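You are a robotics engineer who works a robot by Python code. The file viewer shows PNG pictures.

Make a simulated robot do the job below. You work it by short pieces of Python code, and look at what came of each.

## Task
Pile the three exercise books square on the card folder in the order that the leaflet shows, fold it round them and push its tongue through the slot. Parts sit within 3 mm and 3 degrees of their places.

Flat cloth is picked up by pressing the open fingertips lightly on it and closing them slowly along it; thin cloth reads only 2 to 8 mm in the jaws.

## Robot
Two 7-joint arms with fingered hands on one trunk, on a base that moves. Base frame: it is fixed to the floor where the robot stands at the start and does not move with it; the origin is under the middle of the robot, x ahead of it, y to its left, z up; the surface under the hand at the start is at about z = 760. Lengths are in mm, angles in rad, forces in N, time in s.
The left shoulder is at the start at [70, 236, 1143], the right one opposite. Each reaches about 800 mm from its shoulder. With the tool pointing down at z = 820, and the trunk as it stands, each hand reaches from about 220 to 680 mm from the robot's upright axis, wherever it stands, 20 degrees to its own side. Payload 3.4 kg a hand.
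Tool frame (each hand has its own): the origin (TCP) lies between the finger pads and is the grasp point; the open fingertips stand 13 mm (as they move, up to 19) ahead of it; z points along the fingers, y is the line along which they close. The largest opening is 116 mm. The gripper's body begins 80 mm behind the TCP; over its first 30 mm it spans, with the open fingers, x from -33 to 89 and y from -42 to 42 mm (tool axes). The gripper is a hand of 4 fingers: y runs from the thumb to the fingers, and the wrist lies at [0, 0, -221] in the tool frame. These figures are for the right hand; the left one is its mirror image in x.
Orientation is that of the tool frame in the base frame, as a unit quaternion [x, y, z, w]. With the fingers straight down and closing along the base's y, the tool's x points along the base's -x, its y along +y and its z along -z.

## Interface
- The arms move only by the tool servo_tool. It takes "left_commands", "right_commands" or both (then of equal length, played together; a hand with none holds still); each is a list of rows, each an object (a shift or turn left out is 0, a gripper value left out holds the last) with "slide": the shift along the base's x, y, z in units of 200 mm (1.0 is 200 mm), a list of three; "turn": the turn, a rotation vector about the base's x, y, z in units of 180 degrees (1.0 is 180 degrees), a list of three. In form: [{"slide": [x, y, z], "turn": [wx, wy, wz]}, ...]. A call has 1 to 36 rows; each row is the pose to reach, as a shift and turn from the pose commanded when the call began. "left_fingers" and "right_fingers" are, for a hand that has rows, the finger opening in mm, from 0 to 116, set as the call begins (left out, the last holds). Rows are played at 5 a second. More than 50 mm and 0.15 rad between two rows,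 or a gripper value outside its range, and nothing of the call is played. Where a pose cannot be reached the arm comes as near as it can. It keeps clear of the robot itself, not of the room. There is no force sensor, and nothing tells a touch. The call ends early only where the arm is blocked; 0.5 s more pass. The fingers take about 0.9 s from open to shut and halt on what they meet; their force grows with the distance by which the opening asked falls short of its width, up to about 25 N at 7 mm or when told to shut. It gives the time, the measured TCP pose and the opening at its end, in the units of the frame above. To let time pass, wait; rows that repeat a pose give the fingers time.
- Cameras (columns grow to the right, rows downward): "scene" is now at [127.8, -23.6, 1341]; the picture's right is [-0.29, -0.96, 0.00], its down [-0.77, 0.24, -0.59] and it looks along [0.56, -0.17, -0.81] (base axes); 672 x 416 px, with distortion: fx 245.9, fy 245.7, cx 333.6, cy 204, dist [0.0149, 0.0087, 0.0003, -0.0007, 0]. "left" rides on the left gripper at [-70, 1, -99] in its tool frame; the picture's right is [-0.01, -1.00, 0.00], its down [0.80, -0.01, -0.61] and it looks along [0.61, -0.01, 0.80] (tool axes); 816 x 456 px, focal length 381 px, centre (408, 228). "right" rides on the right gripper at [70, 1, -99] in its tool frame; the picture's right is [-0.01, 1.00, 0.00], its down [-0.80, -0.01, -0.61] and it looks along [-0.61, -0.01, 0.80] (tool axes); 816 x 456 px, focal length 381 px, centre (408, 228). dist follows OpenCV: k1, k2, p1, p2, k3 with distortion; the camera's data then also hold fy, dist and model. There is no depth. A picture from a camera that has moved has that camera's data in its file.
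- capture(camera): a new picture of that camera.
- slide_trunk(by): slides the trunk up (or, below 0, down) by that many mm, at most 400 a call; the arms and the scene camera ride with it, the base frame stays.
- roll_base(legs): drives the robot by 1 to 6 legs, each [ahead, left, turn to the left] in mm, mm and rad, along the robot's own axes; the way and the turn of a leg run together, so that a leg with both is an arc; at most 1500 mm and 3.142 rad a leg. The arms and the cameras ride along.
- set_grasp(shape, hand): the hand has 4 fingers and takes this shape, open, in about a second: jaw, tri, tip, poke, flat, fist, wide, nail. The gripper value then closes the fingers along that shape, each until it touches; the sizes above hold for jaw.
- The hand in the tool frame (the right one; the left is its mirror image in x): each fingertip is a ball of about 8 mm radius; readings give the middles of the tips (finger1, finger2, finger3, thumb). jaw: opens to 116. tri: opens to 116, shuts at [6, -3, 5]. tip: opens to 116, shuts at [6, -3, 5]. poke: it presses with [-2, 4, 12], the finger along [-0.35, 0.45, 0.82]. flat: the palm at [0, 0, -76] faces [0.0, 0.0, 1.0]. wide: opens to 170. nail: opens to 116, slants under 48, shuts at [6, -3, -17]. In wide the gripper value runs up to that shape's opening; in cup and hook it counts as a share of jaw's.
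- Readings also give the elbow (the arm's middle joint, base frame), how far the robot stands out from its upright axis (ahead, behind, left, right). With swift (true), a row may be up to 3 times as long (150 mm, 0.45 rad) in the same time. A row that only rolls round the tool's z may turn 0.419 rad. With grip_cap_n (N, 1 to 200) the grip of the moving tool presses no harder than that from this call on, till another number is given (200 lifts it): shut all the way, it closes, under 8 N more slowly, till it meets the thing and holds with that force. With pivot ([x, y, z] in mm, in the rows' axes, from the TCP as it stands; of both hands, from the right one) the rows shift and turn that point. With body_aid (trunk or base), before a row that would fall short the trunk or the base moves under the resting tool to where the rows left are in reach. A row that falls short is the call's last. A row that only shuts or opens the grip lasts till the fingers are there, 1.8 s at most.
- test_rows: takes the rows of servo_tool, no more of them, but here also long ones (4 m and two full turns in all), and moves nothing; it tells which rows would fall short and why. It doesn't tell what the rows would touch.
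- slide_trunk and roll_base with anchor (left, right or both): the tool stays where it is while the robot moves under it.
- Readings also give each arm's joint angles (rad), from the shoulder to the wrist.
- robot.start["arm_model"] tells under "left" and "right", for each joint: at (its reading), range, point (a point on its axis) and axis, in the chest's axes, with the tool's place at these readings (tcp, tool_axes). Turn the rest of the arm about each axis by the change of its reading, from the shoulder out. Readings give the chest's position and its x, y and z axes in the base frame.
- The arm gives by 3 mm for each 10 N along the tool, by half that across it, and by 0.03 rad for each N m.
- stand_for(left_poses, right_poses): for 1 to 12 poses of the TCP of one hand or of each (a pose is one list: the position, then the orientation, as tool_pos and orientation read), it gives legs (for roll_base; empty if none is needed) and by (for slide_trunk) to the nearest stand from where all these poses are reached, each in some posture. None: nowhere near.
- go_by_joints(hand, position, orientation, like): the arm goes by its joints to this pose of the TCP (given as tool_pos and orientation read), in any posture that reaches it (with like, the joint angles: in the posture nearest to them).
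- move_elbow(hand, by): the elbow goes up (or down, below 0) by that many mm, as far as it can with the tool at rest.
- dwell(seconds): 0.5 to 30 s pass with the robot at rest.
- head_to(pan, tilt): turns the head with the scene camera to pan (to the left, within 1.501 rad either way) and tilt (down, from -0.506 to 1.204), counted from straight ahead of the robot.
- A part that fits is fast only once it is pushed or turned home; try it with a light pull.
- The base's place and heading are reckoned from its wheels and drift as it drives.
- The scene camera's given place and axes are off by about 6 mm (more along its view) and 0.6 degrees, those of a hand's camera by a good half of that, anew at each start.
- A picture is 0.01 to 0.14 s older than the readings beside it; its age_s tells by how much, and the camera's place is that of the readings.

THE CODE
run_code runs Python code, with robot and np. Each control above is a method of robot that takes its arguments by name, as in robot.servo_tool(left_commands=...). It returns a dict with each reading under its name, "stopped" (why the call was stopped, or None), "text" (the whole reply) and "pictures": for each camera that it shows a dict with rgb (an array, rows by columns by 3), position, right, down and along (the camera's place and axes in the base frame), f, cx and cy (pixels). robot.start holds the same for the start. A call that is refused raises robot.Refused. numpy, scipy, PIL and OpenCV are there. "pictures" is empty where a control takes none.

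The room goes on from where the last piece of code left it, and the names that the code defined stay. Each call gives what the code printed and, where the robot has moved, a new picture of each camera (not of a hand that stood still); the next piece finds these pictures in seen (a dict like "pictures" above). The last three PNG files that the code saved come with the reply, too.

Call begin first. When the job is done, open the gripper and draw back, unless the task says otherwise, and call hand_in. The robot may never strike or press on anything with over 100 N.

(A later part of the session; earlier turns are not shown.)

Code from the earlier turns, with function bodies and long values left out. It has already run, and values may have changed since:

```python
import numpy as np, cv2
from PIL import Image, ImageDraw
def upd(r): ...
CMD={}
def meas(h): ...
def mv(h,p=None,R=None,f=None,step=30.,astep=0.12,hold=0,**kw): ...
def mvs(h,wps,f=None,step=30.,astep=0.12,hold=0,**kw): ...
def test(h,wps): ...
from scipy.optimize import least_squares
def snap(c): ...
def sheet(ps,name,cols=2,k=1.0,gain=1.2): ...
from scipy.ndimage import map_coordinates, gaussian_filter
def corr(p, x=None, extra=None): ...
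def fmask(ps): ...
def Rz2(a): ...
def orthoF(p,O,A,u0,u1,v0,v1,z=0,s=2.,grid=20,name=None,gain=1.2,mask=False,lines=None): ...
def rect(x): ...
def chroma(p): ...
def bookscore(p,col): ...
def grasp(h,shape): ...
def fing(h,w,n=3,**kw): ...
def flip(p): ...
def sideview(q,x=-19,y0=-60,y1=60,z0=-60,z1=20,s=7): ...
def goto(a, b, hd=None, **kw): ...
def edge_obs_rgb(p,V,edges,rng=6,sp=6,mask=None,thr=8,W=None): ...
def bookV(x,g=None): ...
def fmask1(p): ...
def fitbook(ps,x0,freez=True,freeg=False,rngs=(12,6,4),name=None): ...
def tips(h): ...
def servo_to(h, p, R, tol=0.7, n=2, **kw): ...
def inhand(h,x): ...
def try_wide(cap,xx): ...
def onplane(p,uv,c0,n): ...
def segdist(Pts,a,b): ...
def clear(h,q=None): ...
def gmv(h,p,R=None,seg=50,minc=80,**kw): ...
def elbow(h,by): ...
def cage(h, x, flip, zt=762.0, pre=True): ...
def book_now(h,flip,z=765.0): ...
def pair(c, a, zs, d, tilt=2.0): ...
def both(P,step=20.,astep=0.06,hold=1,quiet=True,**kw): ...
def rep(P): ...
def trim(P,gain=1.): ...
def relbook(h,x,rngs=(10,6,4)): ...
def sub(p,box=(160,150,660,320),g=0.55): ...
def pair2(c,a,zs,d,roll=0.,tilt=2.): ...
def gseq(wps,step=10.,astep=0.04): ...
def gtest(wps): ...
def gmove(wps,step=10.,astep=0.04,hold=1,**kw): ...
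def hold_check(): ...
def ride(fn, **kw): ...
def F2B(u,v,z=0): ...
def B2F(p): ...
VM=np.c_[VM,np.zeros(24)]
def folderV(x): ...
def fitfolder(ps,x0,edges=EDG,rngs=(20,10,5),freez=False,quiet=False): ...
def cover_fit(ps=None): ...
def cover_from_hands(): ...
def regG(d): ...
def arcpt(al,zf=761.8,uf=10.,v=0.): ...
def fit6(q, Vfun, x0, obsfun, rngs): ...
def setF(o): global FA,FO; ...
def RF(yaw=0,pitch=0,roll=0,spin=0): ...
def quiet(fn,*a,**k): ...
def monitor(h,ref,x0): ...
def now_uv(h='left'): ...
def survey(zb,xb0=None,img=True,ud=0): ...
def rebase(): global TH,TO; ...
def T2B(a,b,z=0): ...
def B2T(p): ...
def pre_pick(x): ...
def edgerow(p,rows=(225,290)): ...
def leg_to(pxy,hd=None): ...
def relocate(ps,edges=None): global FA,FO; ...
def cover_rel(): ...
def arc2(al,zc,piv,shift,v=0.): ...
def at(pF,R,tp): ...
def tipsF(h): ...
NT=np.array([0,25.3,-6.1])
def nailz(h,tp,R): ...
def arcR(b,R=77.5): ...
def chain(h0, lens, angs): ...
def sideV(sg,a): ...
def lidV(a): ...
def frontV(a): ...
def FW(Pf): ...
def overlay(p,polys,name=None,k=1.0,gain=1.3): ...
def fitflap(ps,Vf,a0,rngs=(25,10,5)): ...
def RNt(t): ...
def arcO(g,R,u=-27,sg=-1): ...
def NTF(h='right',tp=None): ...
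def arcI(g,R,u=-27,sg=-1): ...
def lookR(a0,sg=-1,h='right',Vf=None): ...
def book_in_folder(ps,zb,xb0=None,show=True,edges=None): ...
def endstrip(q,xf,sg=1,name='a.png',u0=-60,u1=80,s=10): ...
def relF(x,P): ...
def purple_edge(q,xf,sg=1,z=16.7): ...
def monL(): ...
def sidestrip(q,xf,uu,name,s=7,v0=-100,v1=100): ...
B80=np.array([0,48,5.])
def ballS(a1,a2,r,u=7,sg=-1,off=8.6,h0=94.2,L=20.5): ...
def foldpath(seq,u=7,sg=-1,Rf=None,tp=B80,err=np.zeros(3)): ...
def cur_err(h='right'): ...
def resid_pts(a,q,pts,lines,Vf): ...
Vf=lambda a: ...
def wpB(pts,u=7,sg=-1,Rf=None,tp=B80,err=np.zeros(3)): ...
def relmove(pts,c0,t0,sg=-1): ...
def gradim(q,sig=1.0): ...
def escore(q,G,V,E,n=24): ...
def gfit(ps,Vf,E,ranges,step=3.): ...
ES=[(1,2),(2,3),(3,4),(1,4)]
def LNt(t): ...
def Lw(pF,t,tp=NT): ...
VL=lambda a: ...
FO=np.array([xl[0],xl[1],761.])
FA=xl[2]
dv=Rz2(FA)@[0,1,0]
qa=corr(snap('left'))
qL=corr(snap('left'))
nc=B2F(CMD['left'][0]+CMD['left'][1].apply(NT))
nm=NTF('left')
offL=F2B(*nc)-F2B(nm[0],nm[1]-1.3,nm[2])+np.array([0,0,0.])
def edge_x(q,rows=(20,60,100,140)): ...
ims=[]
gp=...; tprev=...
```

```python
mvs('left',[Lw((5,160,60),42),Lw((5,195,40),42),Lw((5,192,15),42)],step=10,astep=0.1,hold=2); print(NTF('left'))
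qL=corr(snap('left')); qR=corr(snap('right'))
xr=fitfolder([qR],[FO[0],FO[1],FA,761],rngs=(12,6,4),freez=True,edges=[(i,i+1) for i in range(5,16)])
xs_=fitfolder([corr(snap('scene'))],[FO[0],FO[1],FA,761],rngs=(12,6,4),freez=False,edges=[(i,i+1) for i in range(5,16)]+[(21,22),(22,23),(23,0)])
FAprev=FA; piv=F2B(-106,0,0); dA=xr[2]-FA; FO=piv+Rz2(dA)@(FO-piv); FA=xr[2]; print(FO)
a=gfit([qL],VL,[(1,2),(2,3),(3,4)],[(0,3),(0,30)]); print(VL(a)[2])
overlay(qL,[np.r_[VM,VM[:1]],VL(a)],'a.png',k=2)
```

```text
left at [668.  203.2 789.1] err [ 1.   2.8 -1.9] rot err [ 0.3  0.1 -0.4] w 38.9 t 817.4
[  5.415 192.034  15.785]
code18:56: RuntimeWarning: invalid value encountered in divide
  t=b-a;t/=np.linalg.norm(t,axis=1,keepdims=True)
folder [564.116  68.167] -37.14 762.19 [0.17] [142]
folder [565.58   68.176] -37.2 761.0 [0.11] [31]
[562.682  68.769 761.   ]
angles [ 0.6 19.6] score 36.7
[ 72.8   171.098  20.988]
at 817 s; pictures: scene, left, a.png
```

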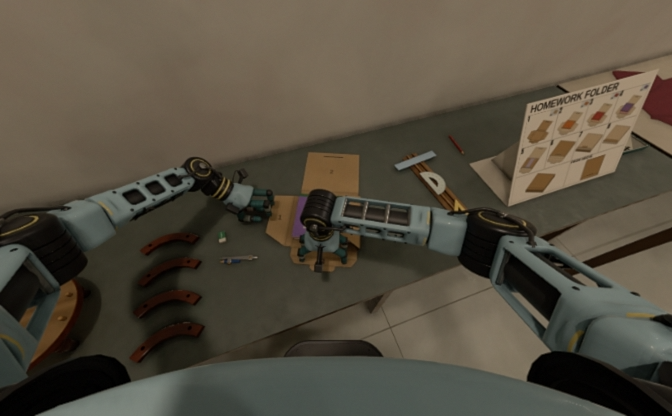

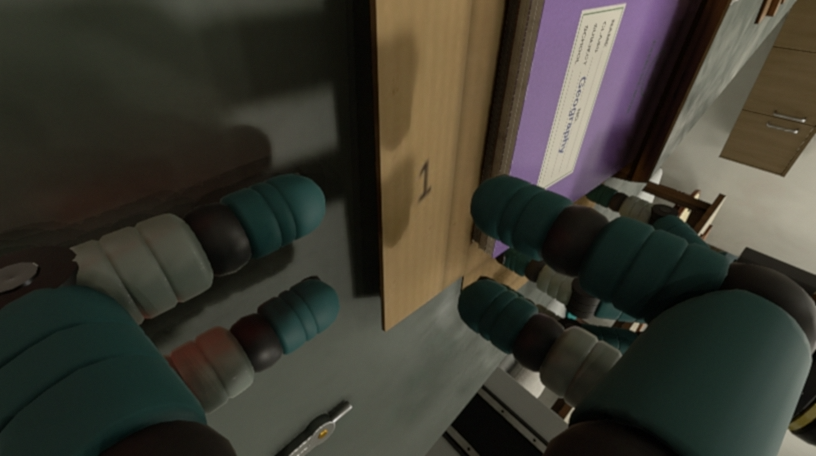

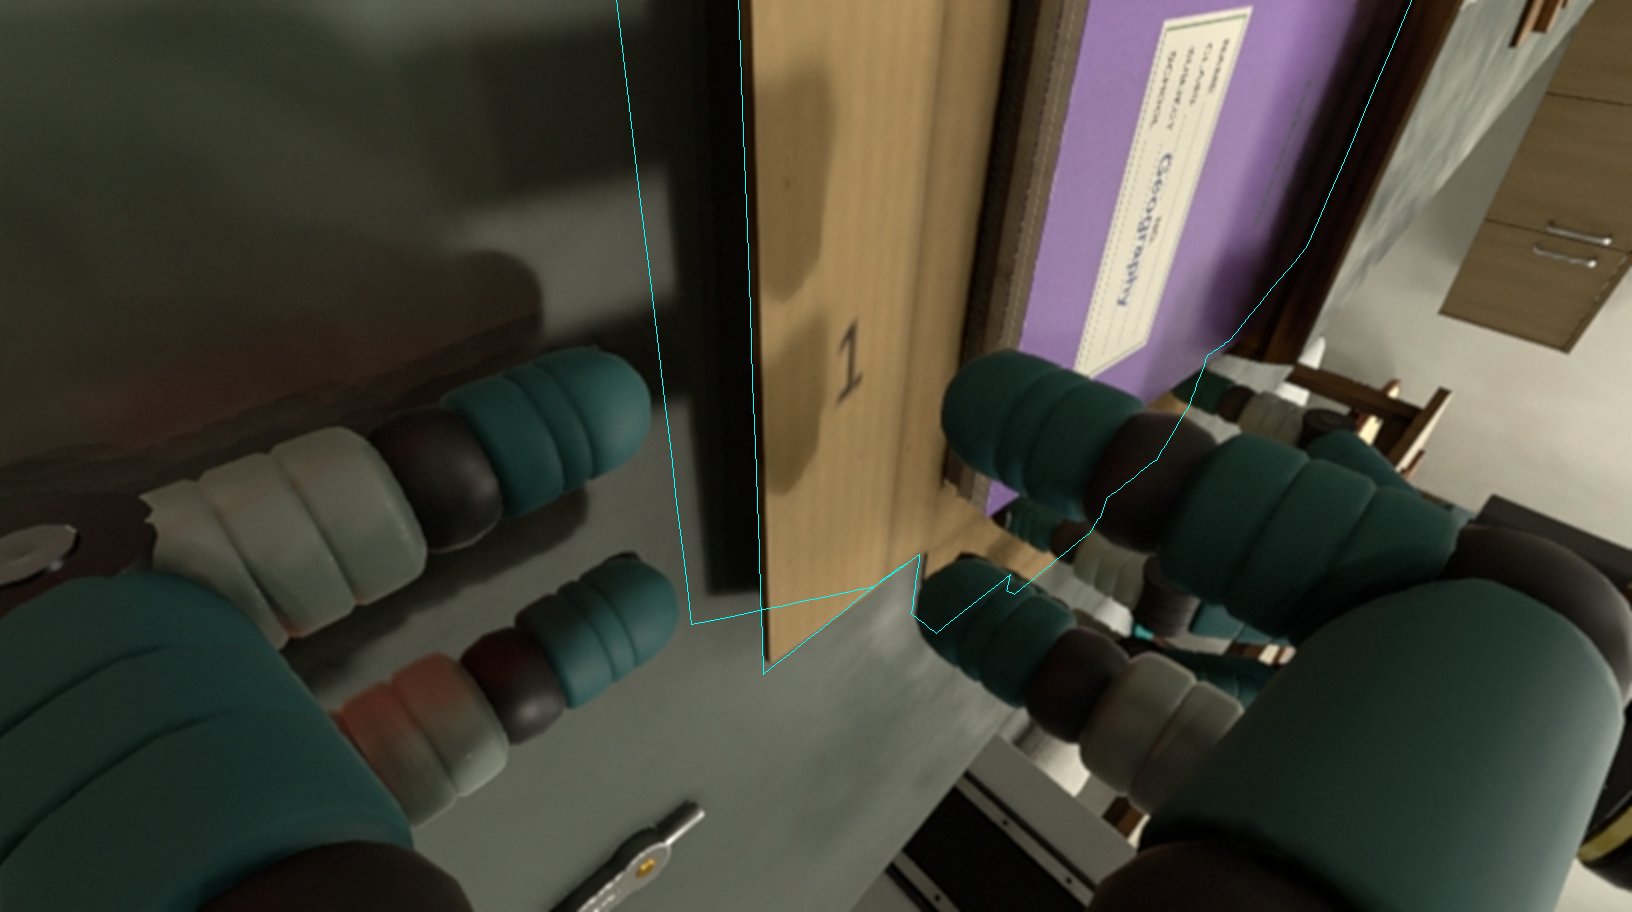

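```python
FO=np.array([563.2,68.3,761.])
BN=np.array([0,26.2,-16.4])
nc=CMD['left'][0]-meas('left')[0]; offL=nc.copy(); print(offL)
w=[Lw((5,190,9.5),36,BN),Lw((5,178,9),36,BN)]
mvs('left',w,step=3,astep=0.05,hold=1,quiet=True); print(tipsF('left')[:2])
offL=CMD['left'][0]-meas('left')[0]
z0=tipsF('left')[:2,2].mean()
w=[Lw((5,172,8.8),36,BN),Lw((5,165,10),36,BN)]+[Lw(ballS(a1,a2,r,5,1,off=9.4),t,BN) for a1,a2,r,t in ((3,26,48,36),(6,36,47,36),(12,46,46,36))]
mvs('left',w,step=2.5,astep=0.05,hold=1,quiet=True); print(tipsF('left')[:2])
qL=corr(snap('left')); a=gfit([qL],VL,[(1,2),(2,3),(3,4)],[(0,27),(30,66)]); print(VL(a)[2])
overlay(qL,[np.r_[VM,VM[:1]],VL(a)],'a.png',k=1)
```

```text
[-1.026 -2.79   1.89 ]
[[ 24.831 175.991   8.636]
 [-13.865 176.847   8.333]]
[[ 26.007 147.277  37.536]
 [-12.688 148.132  37.233]]
angles [24.7 29.6] score 39.2
[ 72.8   147.884  57.387]
at 825 s; pictures: scene, left, a.png
```

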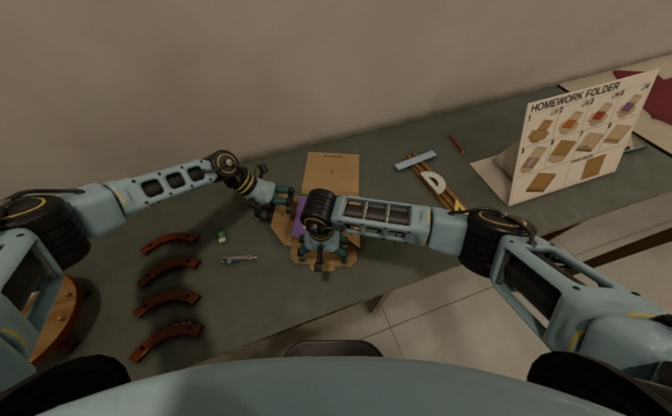

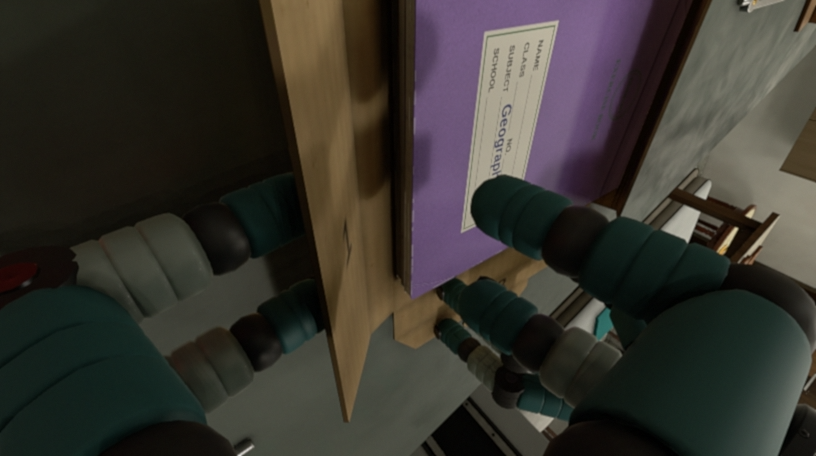

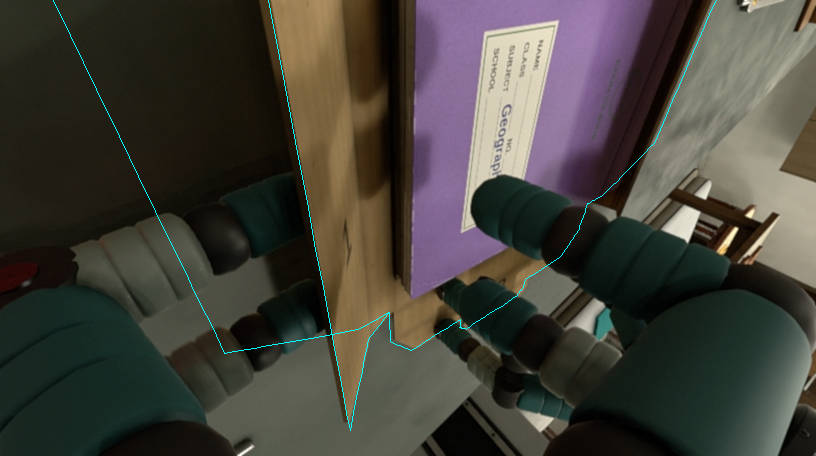

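```python
offL=CMD['left'][0]-meas('left')[0]
w=[Lw(ballS(a1,a2,r,5,1,off=9.8),t,BN) for a1,a2,r,t in ((27,42,45,36),(33,54,44,36),(39,67,44,35),(44,80,44,33),(47,94,44,30))]
print(test('left',w))
mvs('left',w,step=3.5,astep=0.05,hold=1,quiet=True); print(tipsF('left')[:2])
qL=corr(snap('left')); a=gfit([qL],VL,ES,[(25,70),(70,115)]); print(VL(a)[2])
overlay(qL,[np.r_[VM,VM[:1]],VL(a)],'a.png',k=1)
```

```text
every row is in reach
left fingertips at the last pose, as now bent (base frame): [[629.0, 118.0, 811.0], [599.0, 141.0, 812.0], [572.0, 105.0, 837.0], [602.0, 82.0, 837.0]]
[[ 23.787  80.773  51.497]
 [-14.913  81.456  51.362]]
angles [51.8 81.1] score 27.8
[72.8   65.919 60.1  ]
at 830 s; pictures: scene, left, a.png
```

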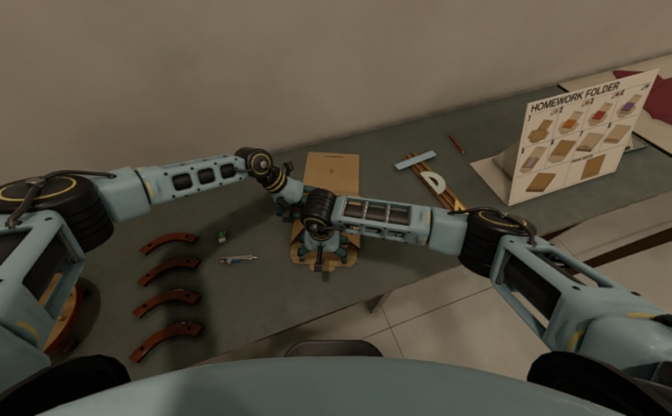

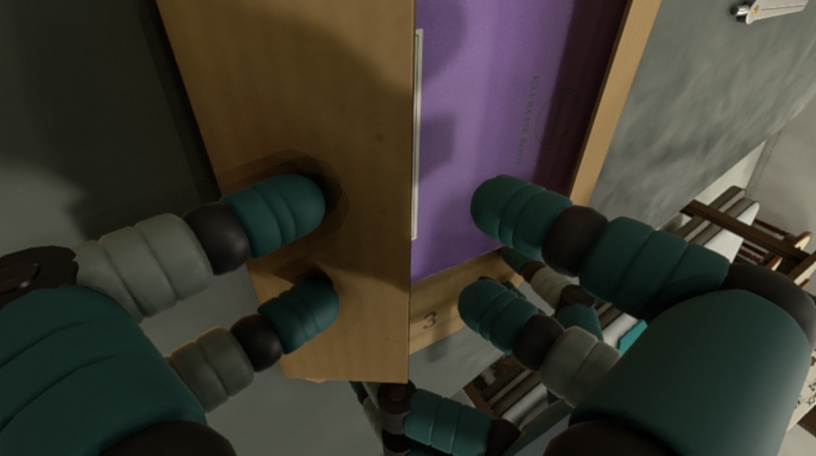

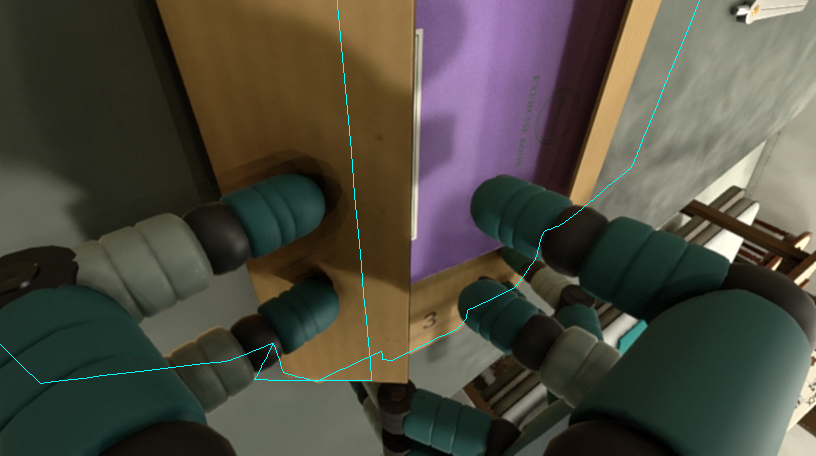

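```python
s=least_squares(resid_pts,[70.,75],args=(qL,[(3,(408,383)),(4,(285,377))],[((1,4),[(157,0),(218,190)]),((2,3),[(414,0),(410,280)])],VL)); print(s.x,s.fun.round(1),VL(s.x)[1:3])
a=gfit([qL],VL,ES,[(55,100),(45,90)])
overlay(qL,[VL(s.x),VL(a)],'a.png',k=1)
qR=corr(snap('right')); Image.fromarray(np.clip(qR['rgb']*1.5,0,255).astype(np.uint8)).save('b.png')
```

```text
[91.22  40.451] [-2.4 -6.  -0.2 -2.7  2.2  4.8 -4.7 -3.4] [[88.6   93.764 20.495]
 [72.8   53.806 65.389]]
angles [88.6 51.5] score 34.3
at 830 s; pictures: a.png, b.png
```

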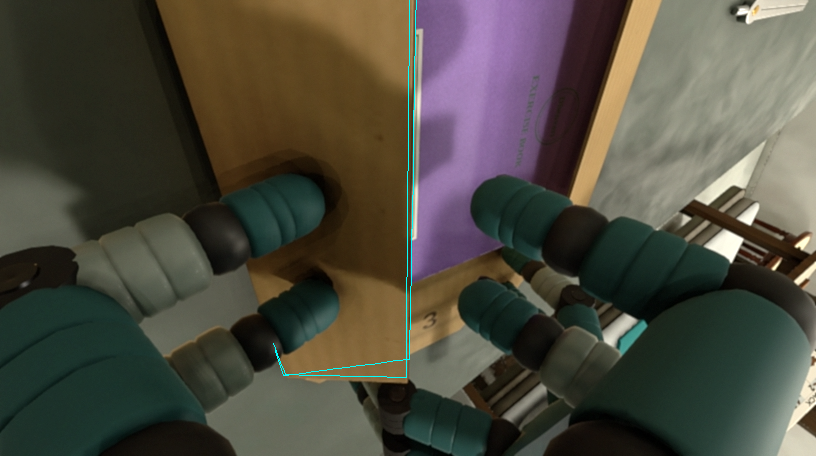

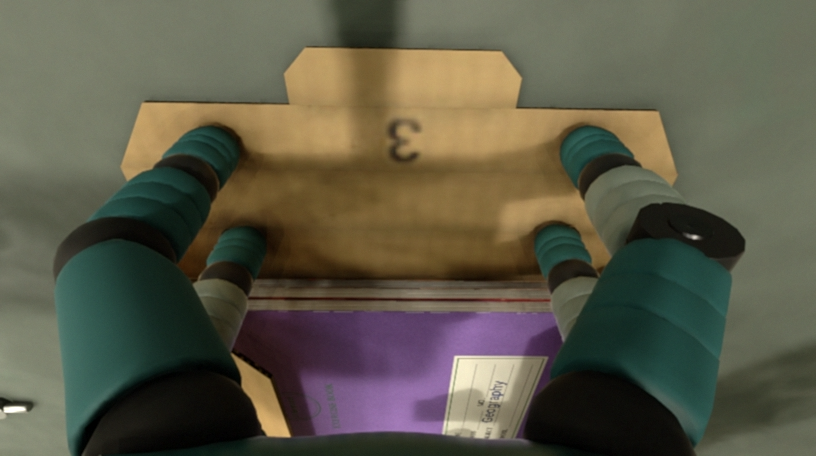

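```python
offL=CMD['left'][0]-meas('left')[0]
w=[Lw(ballS(a1,a2,r,5,1,off=10.8),t,BN) for a1,a2,r,t in ((87,50,29,30),(85,62,27,29),(83,76,25,27),(81,90,23,25))]
mvs('left',w,step=2,astep=0.05,hold=1,quiet=True); print(tipsF('left')[:2])
qL=corr(snap('left')); a=gfit([qL],VL,ES,[(66,100),(66,110)]); print(VL(a)[2])
overlay(qL,[VL(a)],'a.png',k=1)
qR=corr(snap('right')); Image.fromarray(np.clip(qR['rgb']*1.5,0,255).astype(np.uint8)).save('b.png')
```

```text
[[ 24.507  74.668  34.913]
 [-14.192  75.407  34.785]]
angles [98.  66.8] score 35.2
[72.8   33.348 36.073]
at 833 s; pictures: scene, left, a.png, b.png
```

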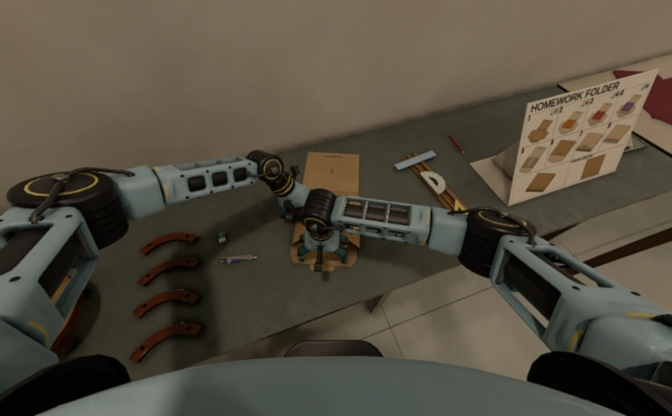

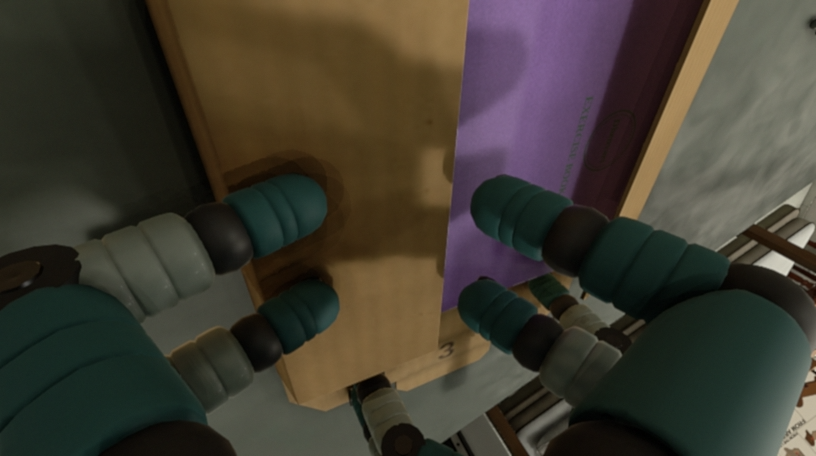

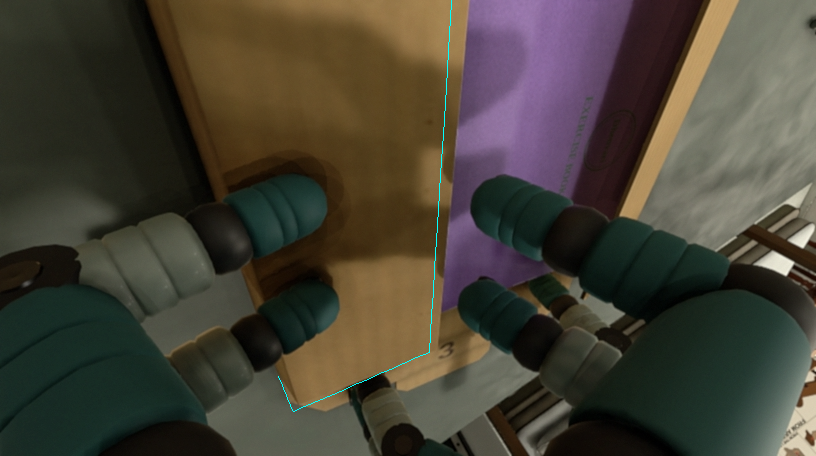

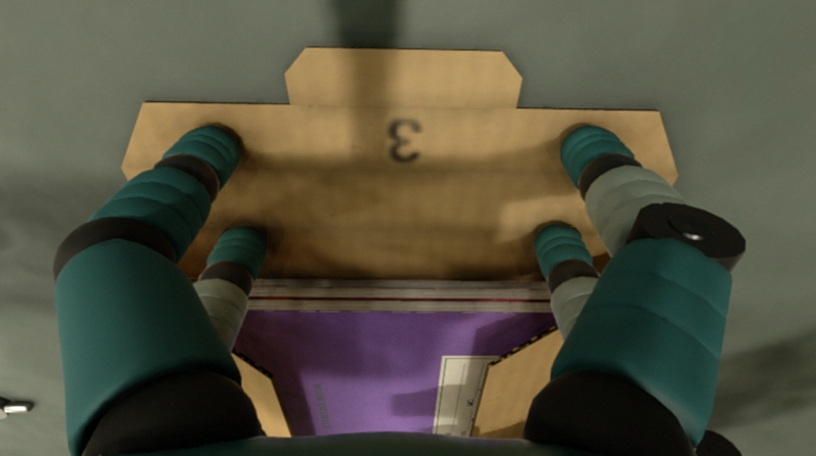

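```python
offL=CMD['left'][0]-meas('left')[0]
mvs('left',[Lw((5,85,48),28,BN),Lw((5,105,60),32,BN),Lw((5,135,70),36,BN)],step=4,astep=0.05,hold=3,quiet=True)
grasp('left','jaw'); fing('left',80,n=3)
qL=corr(snap('left')); a=gfit([qL],VL,ES,[(60,102),(21,75)]); print(VL(a)[2])
overlay(qL,[VL(a)],'a.png',k=1)
qR=corr(snap('right')); Image.fromarray(np.clip(qR['rgb']*1.5,0,255).astype(np.uint8)).save('b.png')
```

```text
jaw 112.5 [[-19.5, 62.6, 5.2], [19.1, 64.2, 4.6], [19.1, -64.0, 5.2], [-18.2, -63.6, 4.4]] [629.2, 148.8, 831.4]
80 -> 81.0 [[-18.7, 47.7, 4.2], [18.7, 47.5, 4.8], [19.1, -46.7, 4.6], [-17.9, -48.1, 4.9]] [629.3, 148.9, 831.4]
angles [73.1 33.2] score 56.9
[72.8   83.264 77.3  ]
at 841 s; pictures: scene, left, a.png, b.png
```

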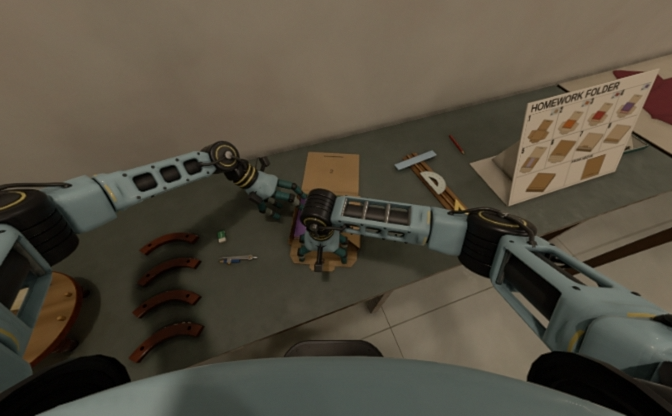

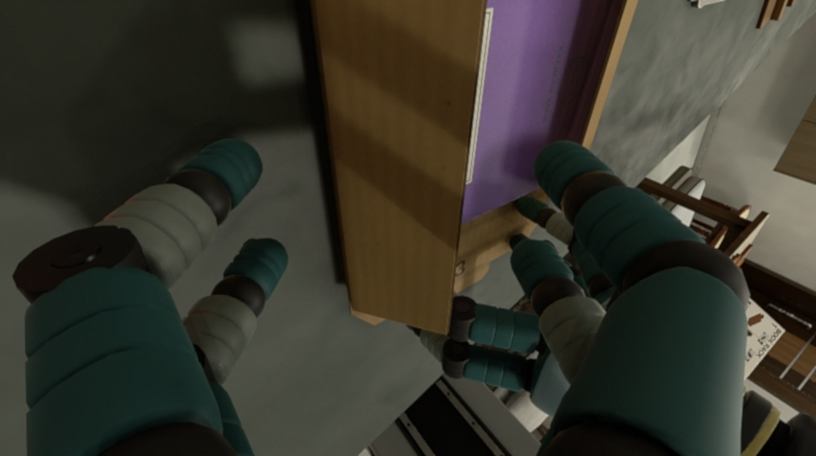

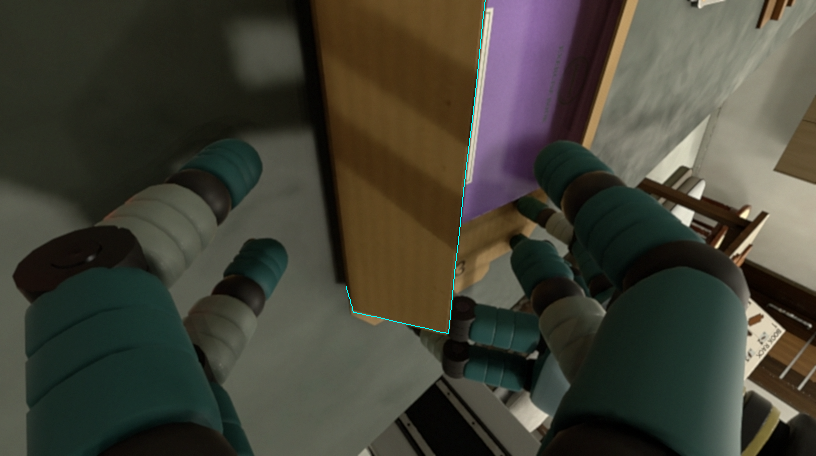

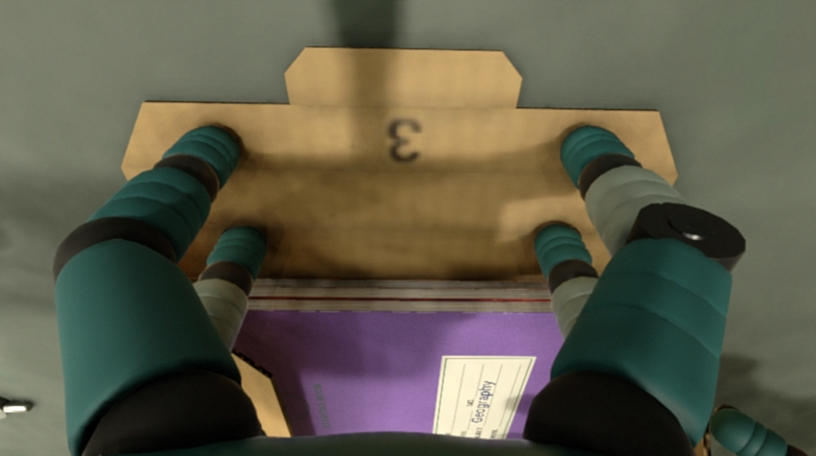

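```python
offL=CMD['left'][0]-meas('left')[0]
mvs('left',[Lw((5,118,52),28,B80),Lw((5,107,47),28,B80)],step=6,astep=0.08,hold=1,quiet=True); print(tipsF('left')[:2])
offL=CMD['left'][0]-meas('left')[0]
seq=((73,33,25),(72,45,23.5),(71,57,22),(69,72,20),(67,87,18),(64,100,16.5))
w=[Lw(ballS(a1,a2,r,5,1,off=9.0),28,B80) for a1,a2,r in seq]; print([np.round(ballS(a1,a2,r,5,1,off=9.0),1) for a1,a2,r in seq])
mvs('left',w,step=2,hold=1,quiet=True); print(tipsF('left')[:2])
qL=corr(snap('left')); a=gfit([qL],VL,ES,[(51,102),(60,120)]); print(VL(a)[2])
overlay(qL,[VL(a)],'a.png',k=1)
qR=corr(snap('right')); Image.fromarray(np.clip(qR['rgb']*1.5,0,255).astype(np.uint8)).save('b.png')
```

```text
[[ 24.219 107.931  49.272]
 [-13.488 107.786  48.508]]
[array([  5. , 102. ,  46.1]), array([ 5. , 97.9, 44.5]), array([ 5. , 94.4, 42.3]), array([ 5. , 91.7, 38.7]), array([ 5. , 90. , 34.9]), array([ 5. , 89.8, 31.6])]
[[ 23.387  89.416  31.993]
 [-14.413  89.369  32.031]]
angles [92.7 58.8] score 32.6
[72.8   40.421 49.166]
at 847 s; pictures: scene, left, a.png, b.png
```

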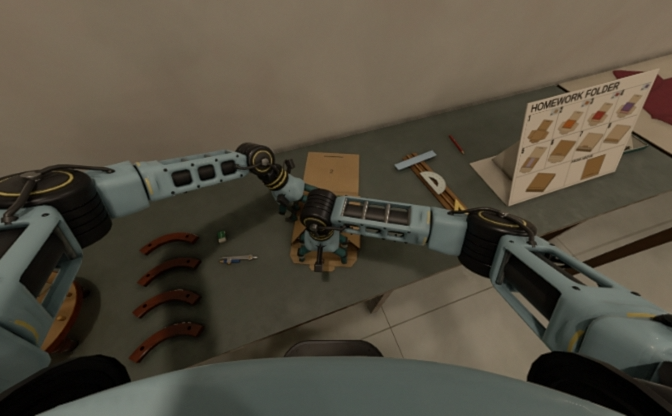

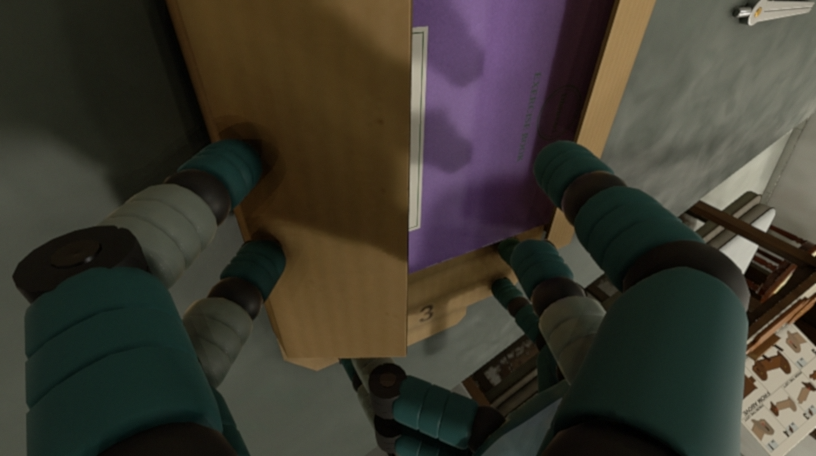

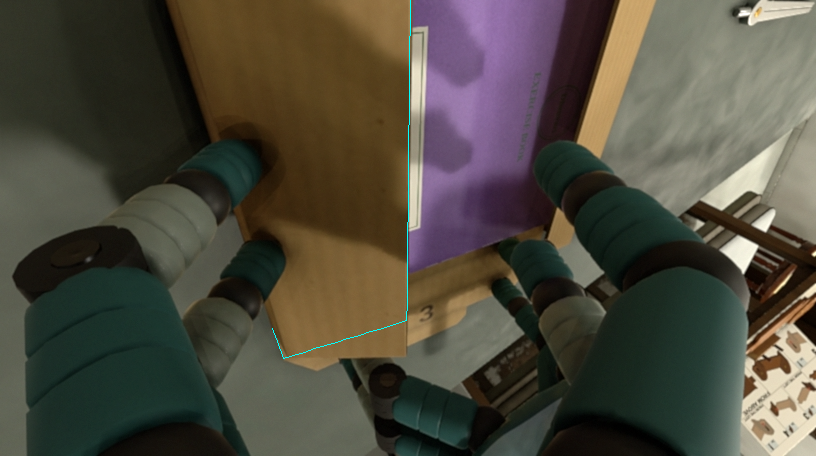

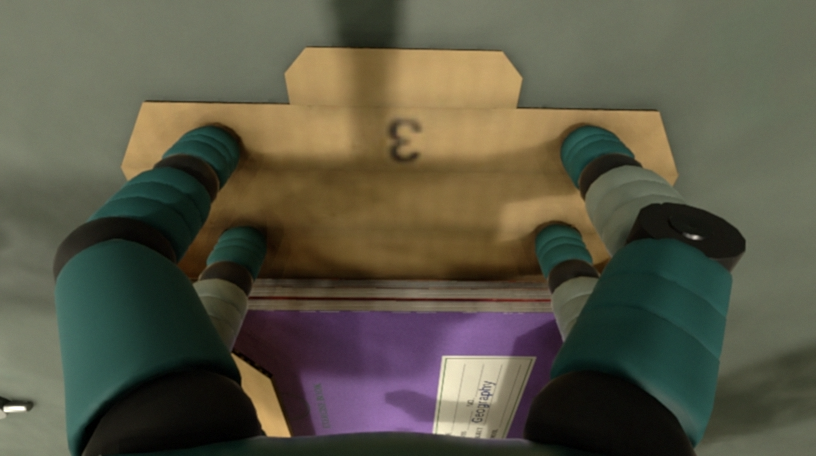

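```python
offL=CMD['left'][0]-meas('left')[0]
mvs('left',[Lw((5,95,43),28,B80),Lw((5,112,55),28,B80),Lw((5,135,95),20,B80)],step=6,astep=0.08,hold=2,quiet=True)
qL=corr(snap('left')); a=gfit([qL],VL,ES,[(60,90),(21,60)]); aL=a.copy()
PC=np.array([0,0,5.])
def pinchw(a1,a2,r,t=None,u=5): return Lw(ballS(a1,a2,r,u,1,off=0.7),(90-a1-a2) if t is None else t,PC)
w=[pinchw(a[0],a[1],95,0),pinchw(a[0],a[1],80)]
print(test('left',w+[pinchw(a[0],a[1],42),pinchw(10,20,42),pinchw(35,70,42),pinchw(10,115,42)]))
mvs('left',w,f=40,step=12,astep=0.1,hold=2)
qL=corr(snap('left')); overlay(qL,[VL(a)],'a.png',k=1)
```

```text
angles [73.6 33.5] score 55.4
every row is in reach
left fingertips at the last pose, as now bent (base frame): [[661.0, 158.0, 827.0], [631.0, 181.0, 826.0], [584.0, 119.0, 772.0], [613.0, 96.0, 771.0]]
left at [612.6 125.3 859.8] err [-0.   0.8 -4.1] rot err [ 0.4  0.3 -0.1] w 40.2 t 853.4
at 853 s; pictures: scene, left, a.png
```

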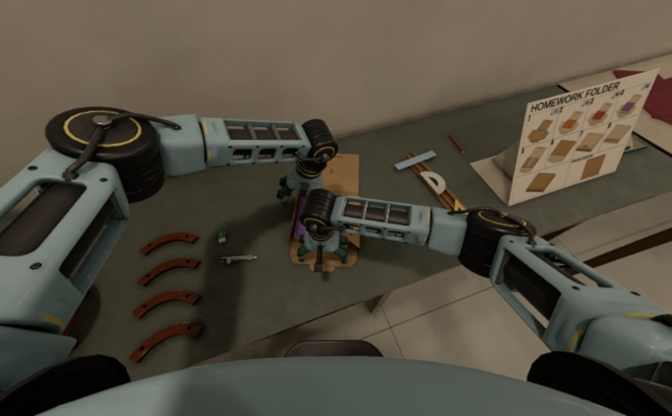

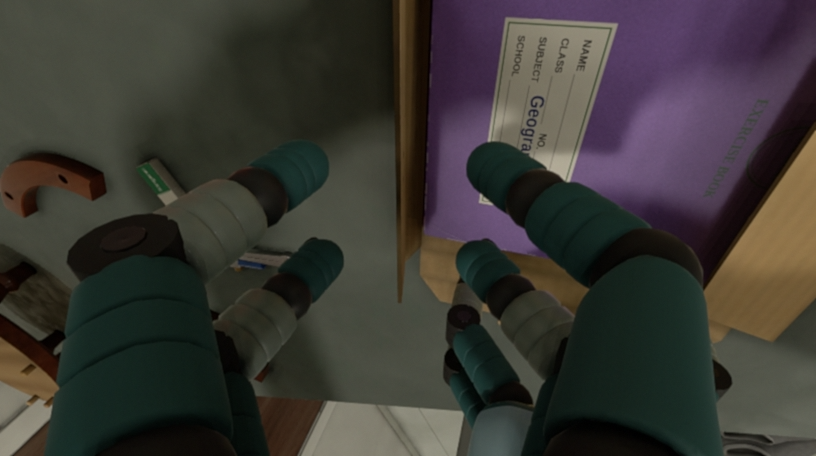

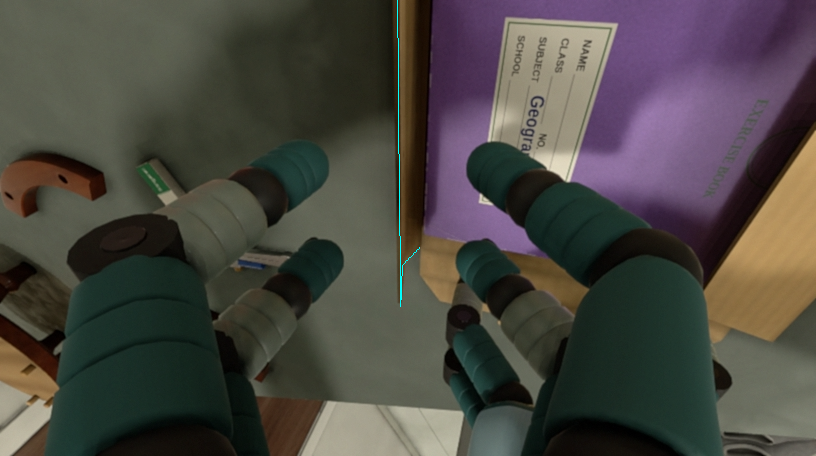

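```python
offL=CMD['left'][0]-meas('left')[0]
mvs('left',[pinchw(aL[0],aL[1],40)],step=8,hold=1,quiet=True); print(tipsF('left').mean(0), ballS(aL[0],aL[1],40,5,1,off=0.7))
fing('left',12,n=2); fing('left',0,n=4,grip_cap_n=20)
qa=corr(snap('left'))
seq=((64,40),(55,48),(47,57),(40,66),(30,72),(20,78))
mvs('left',[pinchw(a1,a2,40) for a1,a2 in seq],step=1.5,astep=0.02,hold=1); print(tipsF('left').mean(0), ballS(*seq[-1],40,5,1,off=0.7))
qL=corr(snap('left')); qR=corr(snap('right'))
xr=fitfolder([qR],[FO[0],FO[1],FA,761],rngs=(12,6,4),freez=True,edges=[(i,i+1) for i in range(5,16)])
sheet([overlay(qa,[VL(aL)]),overlay(qL,[VL(seq[-1])]),qR],'a.png',gain=1.1)
```

```text
[ 4.792 88.989 59.851] (5, np.float64(88.89030348611318), np.float64(58.10954859915716))
12 -> 12.7 [[-18.9, 13.8, 3.5], [18.9, 14.6, 3.8], [18.9, -13.5, 3.5], [-18.5, -15.0, 4.8]] [620.4, 135.6, 825.1]
0 -> 0.0 [[-19.1, 5.3, 3.9], [19.2, 5.3, 3.7], [19.0, -6.3, 4.2], [-17.6, -5.7, 3.6]] [620.9, 136.6, 823.3]
left at [631.9 152.4 818. ] err [-0.5  2.   1.2] rot err [ 0.3  0.1 -0.1] w 0.0 t 862.4
[  3.696 109.081  53.268] (5, np.float64(108.5899623358276), np.float64(46.71955685851106))
folder [564.096  66.322] -37.21 762.2 [0.17] [141]
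at 863 s; pictures: scene, left, a.png
```

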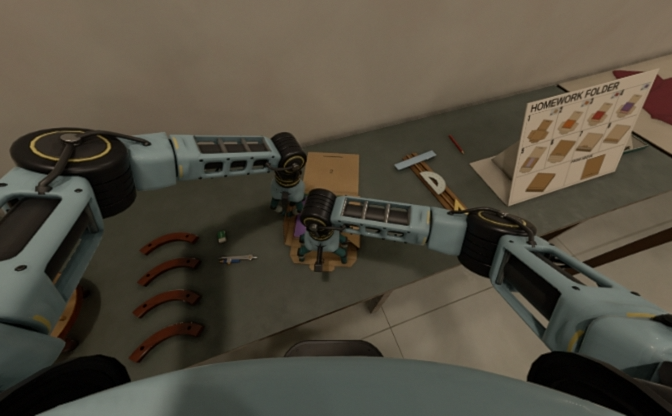

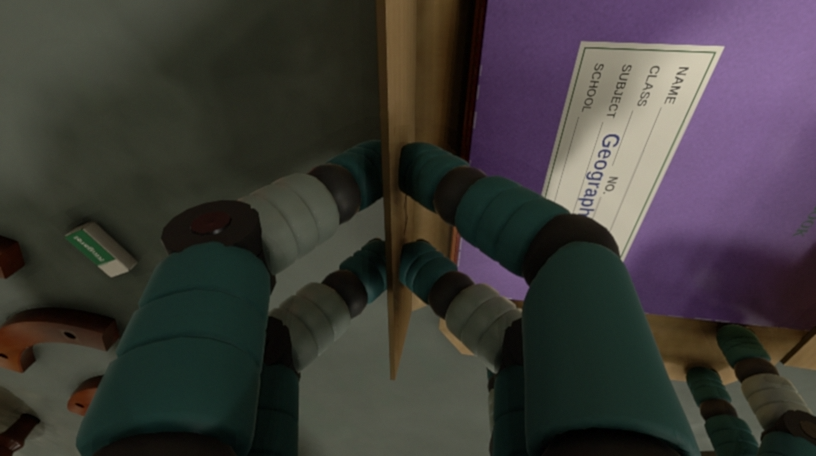

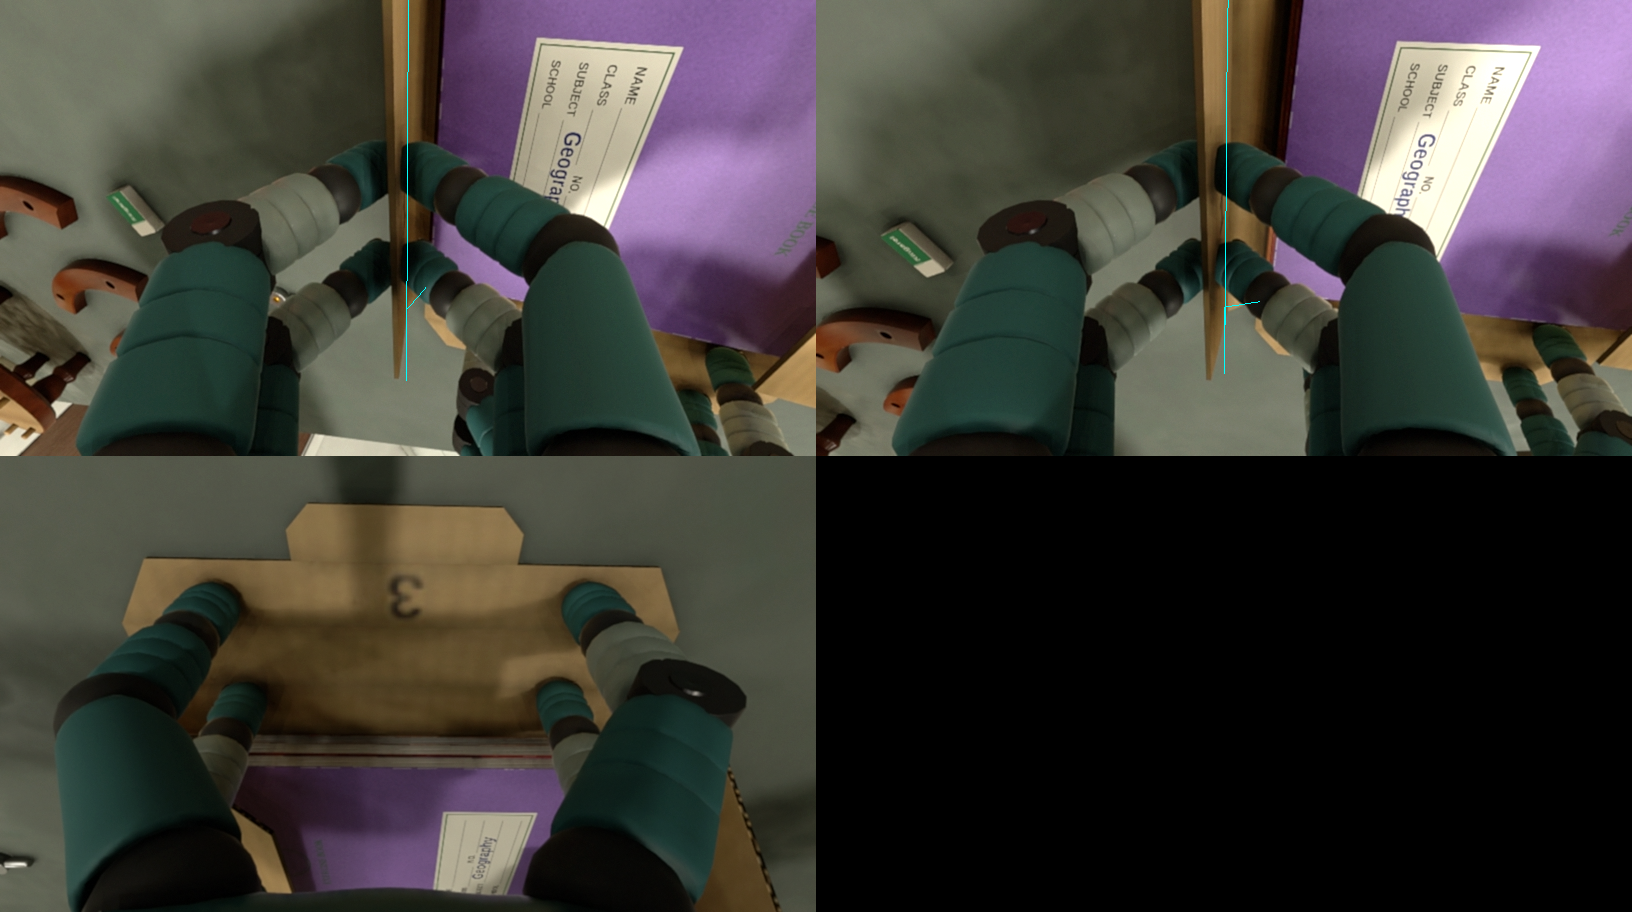

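```python
def ik2(s,z,r,L=20.5,h0=94.2,off=0.7):
    f=lambda a:np.array(ballS(a[0],a[1],r,0,1,off,h0,L)[1:])-[s,z]
    return least_squares(f,[30.,70.]).x.round(1)
t_=tipsF('left').mean(0); print(ik2(t_[1],t_[2],41.7))
offL=offL+np.array([0,0,-3.0])
seq=((14,86),(10,96),(8,106),(7,116))
w=[pinchw(a1,a2,40,t=max(90-a1-a2,-27)) for a1,a2 in seq]; print(test('left',w))
mvs('left',w,step=1.5,astep=0.02,hold=1); t_=tipsF('left').mean(0); print(t_,ik2(t_[1],t_[2],41.7))
qL=corr(snap('left')); qR=corr(snap('right'))
xr=fitfolder([qR],[FO[0],FO[1],FA,761],rngs=(12,6,4),freez=True,edges=[(i,i+1) for i in range(5,16)])
sheet([overlay(qL,[VL(ik2(t_[1],t_[2],41.7))]),qR],'a.png',gain=1.1)
```

```text
[34.5 59.2]
every row is in reach
left fingertips at the last pose, as now bent (base frame): [[642.0, 133.0, 800.0], [612.0, 156.0, 800.0], [605.0, 147.0, 795.0], [635.0, 126.0, 795.0]]
left at [622.9 139.4 803.2] err [0.7 2.4 0.2] rot err [ 0.5 -0.1  0.2] w 0.0 t 867.3
[ 4.286 94.123 38.478] [  6.  114.4]
folder [564.095  66.278] -37.2 762.28 [0.18] [141]
at 867 s; pictures: scene, left, a.png
```

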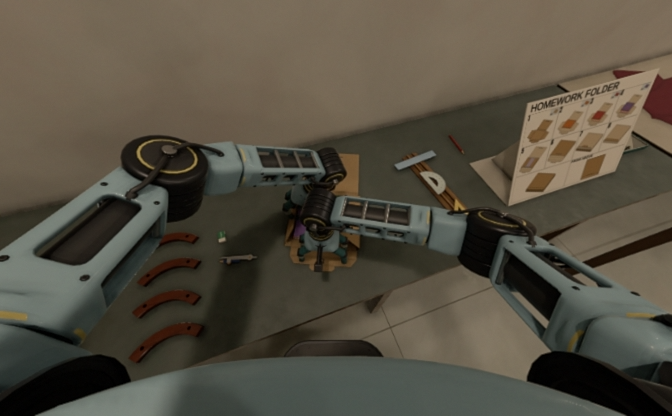

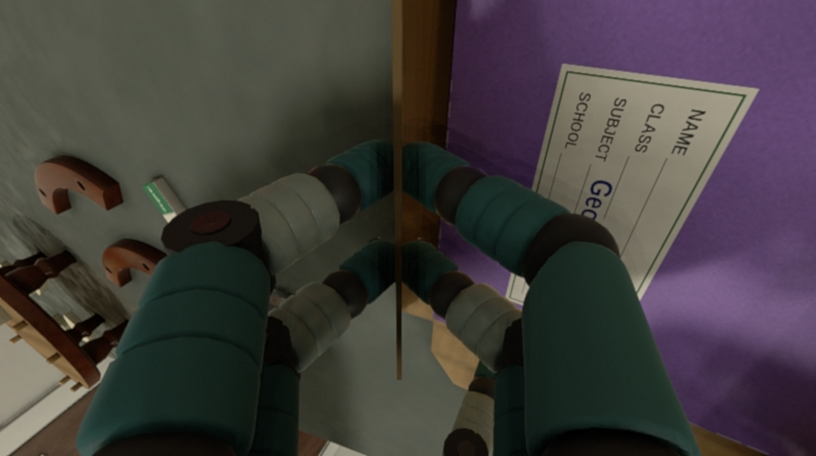

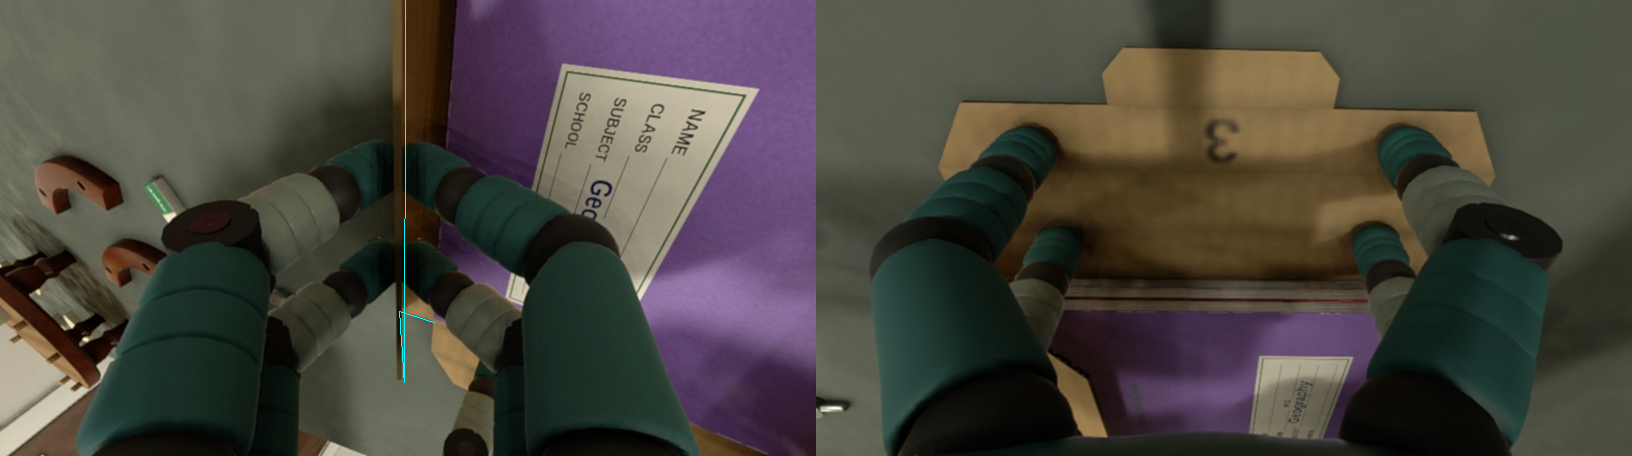

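```python
upd(robot.dwell(seconds=3))
offL=offL+np.array([0,0,2.0])
seq=((15,105),(26,94),(37,83))
mvs('left',[pinchw(a1,a2,41,t=-27) for a1,a2 in seq],step=2,astep=0.02,hold=1,quiet=True)
fing('left',40,n=3,grip_cap_n=200)
mvs('left',[pinchw(37,83,80,t=-27)],step=8,hold=1,quiet=True)
mvs('left',[Lw((5,95,105),0,PC)],step=12,astep=0.1,f=80,quiet=True)
mvs('left',[Lw((5,150,70),35,B80),Lw((0,138,20),45,B80)],step=12,astep=0.1,hold=1,quiet=True)
offL=CMD['left'][0]-meas('left')[0]; print(offL)
mvs('left',[Lw((-10,130,10),45,B80)],step=4,hold=2,quiet=True); print(tipsF('left')[:2])
qL=corr(snap('left')); a=gfit([qL],VL,ES,[(15,60),(66,100)]); print(VL(a)[1:3]); overlay(qL,[VL(a)],'a.png',k=1)
```

```text
40 -> 39.1 [[-19.5, 27.6, 4.8], [19.5, 28.0, 5.5], [18.4, -28.2, 4.0], [-18.9, -27.4, 5.0]] [620.0, 135.5, 814.4]
[-0.209 -2.576  2.118]
[[ 10.425 130.639   9.163]
 [-26.672 131.283   9.104]]
angles [30.6 74.6] score 51.4
[[ 88.6   111.841  10.443]
 [ 72.8    96.063  68.435]]
at 882 s; pictures: scene, left, a.png
```

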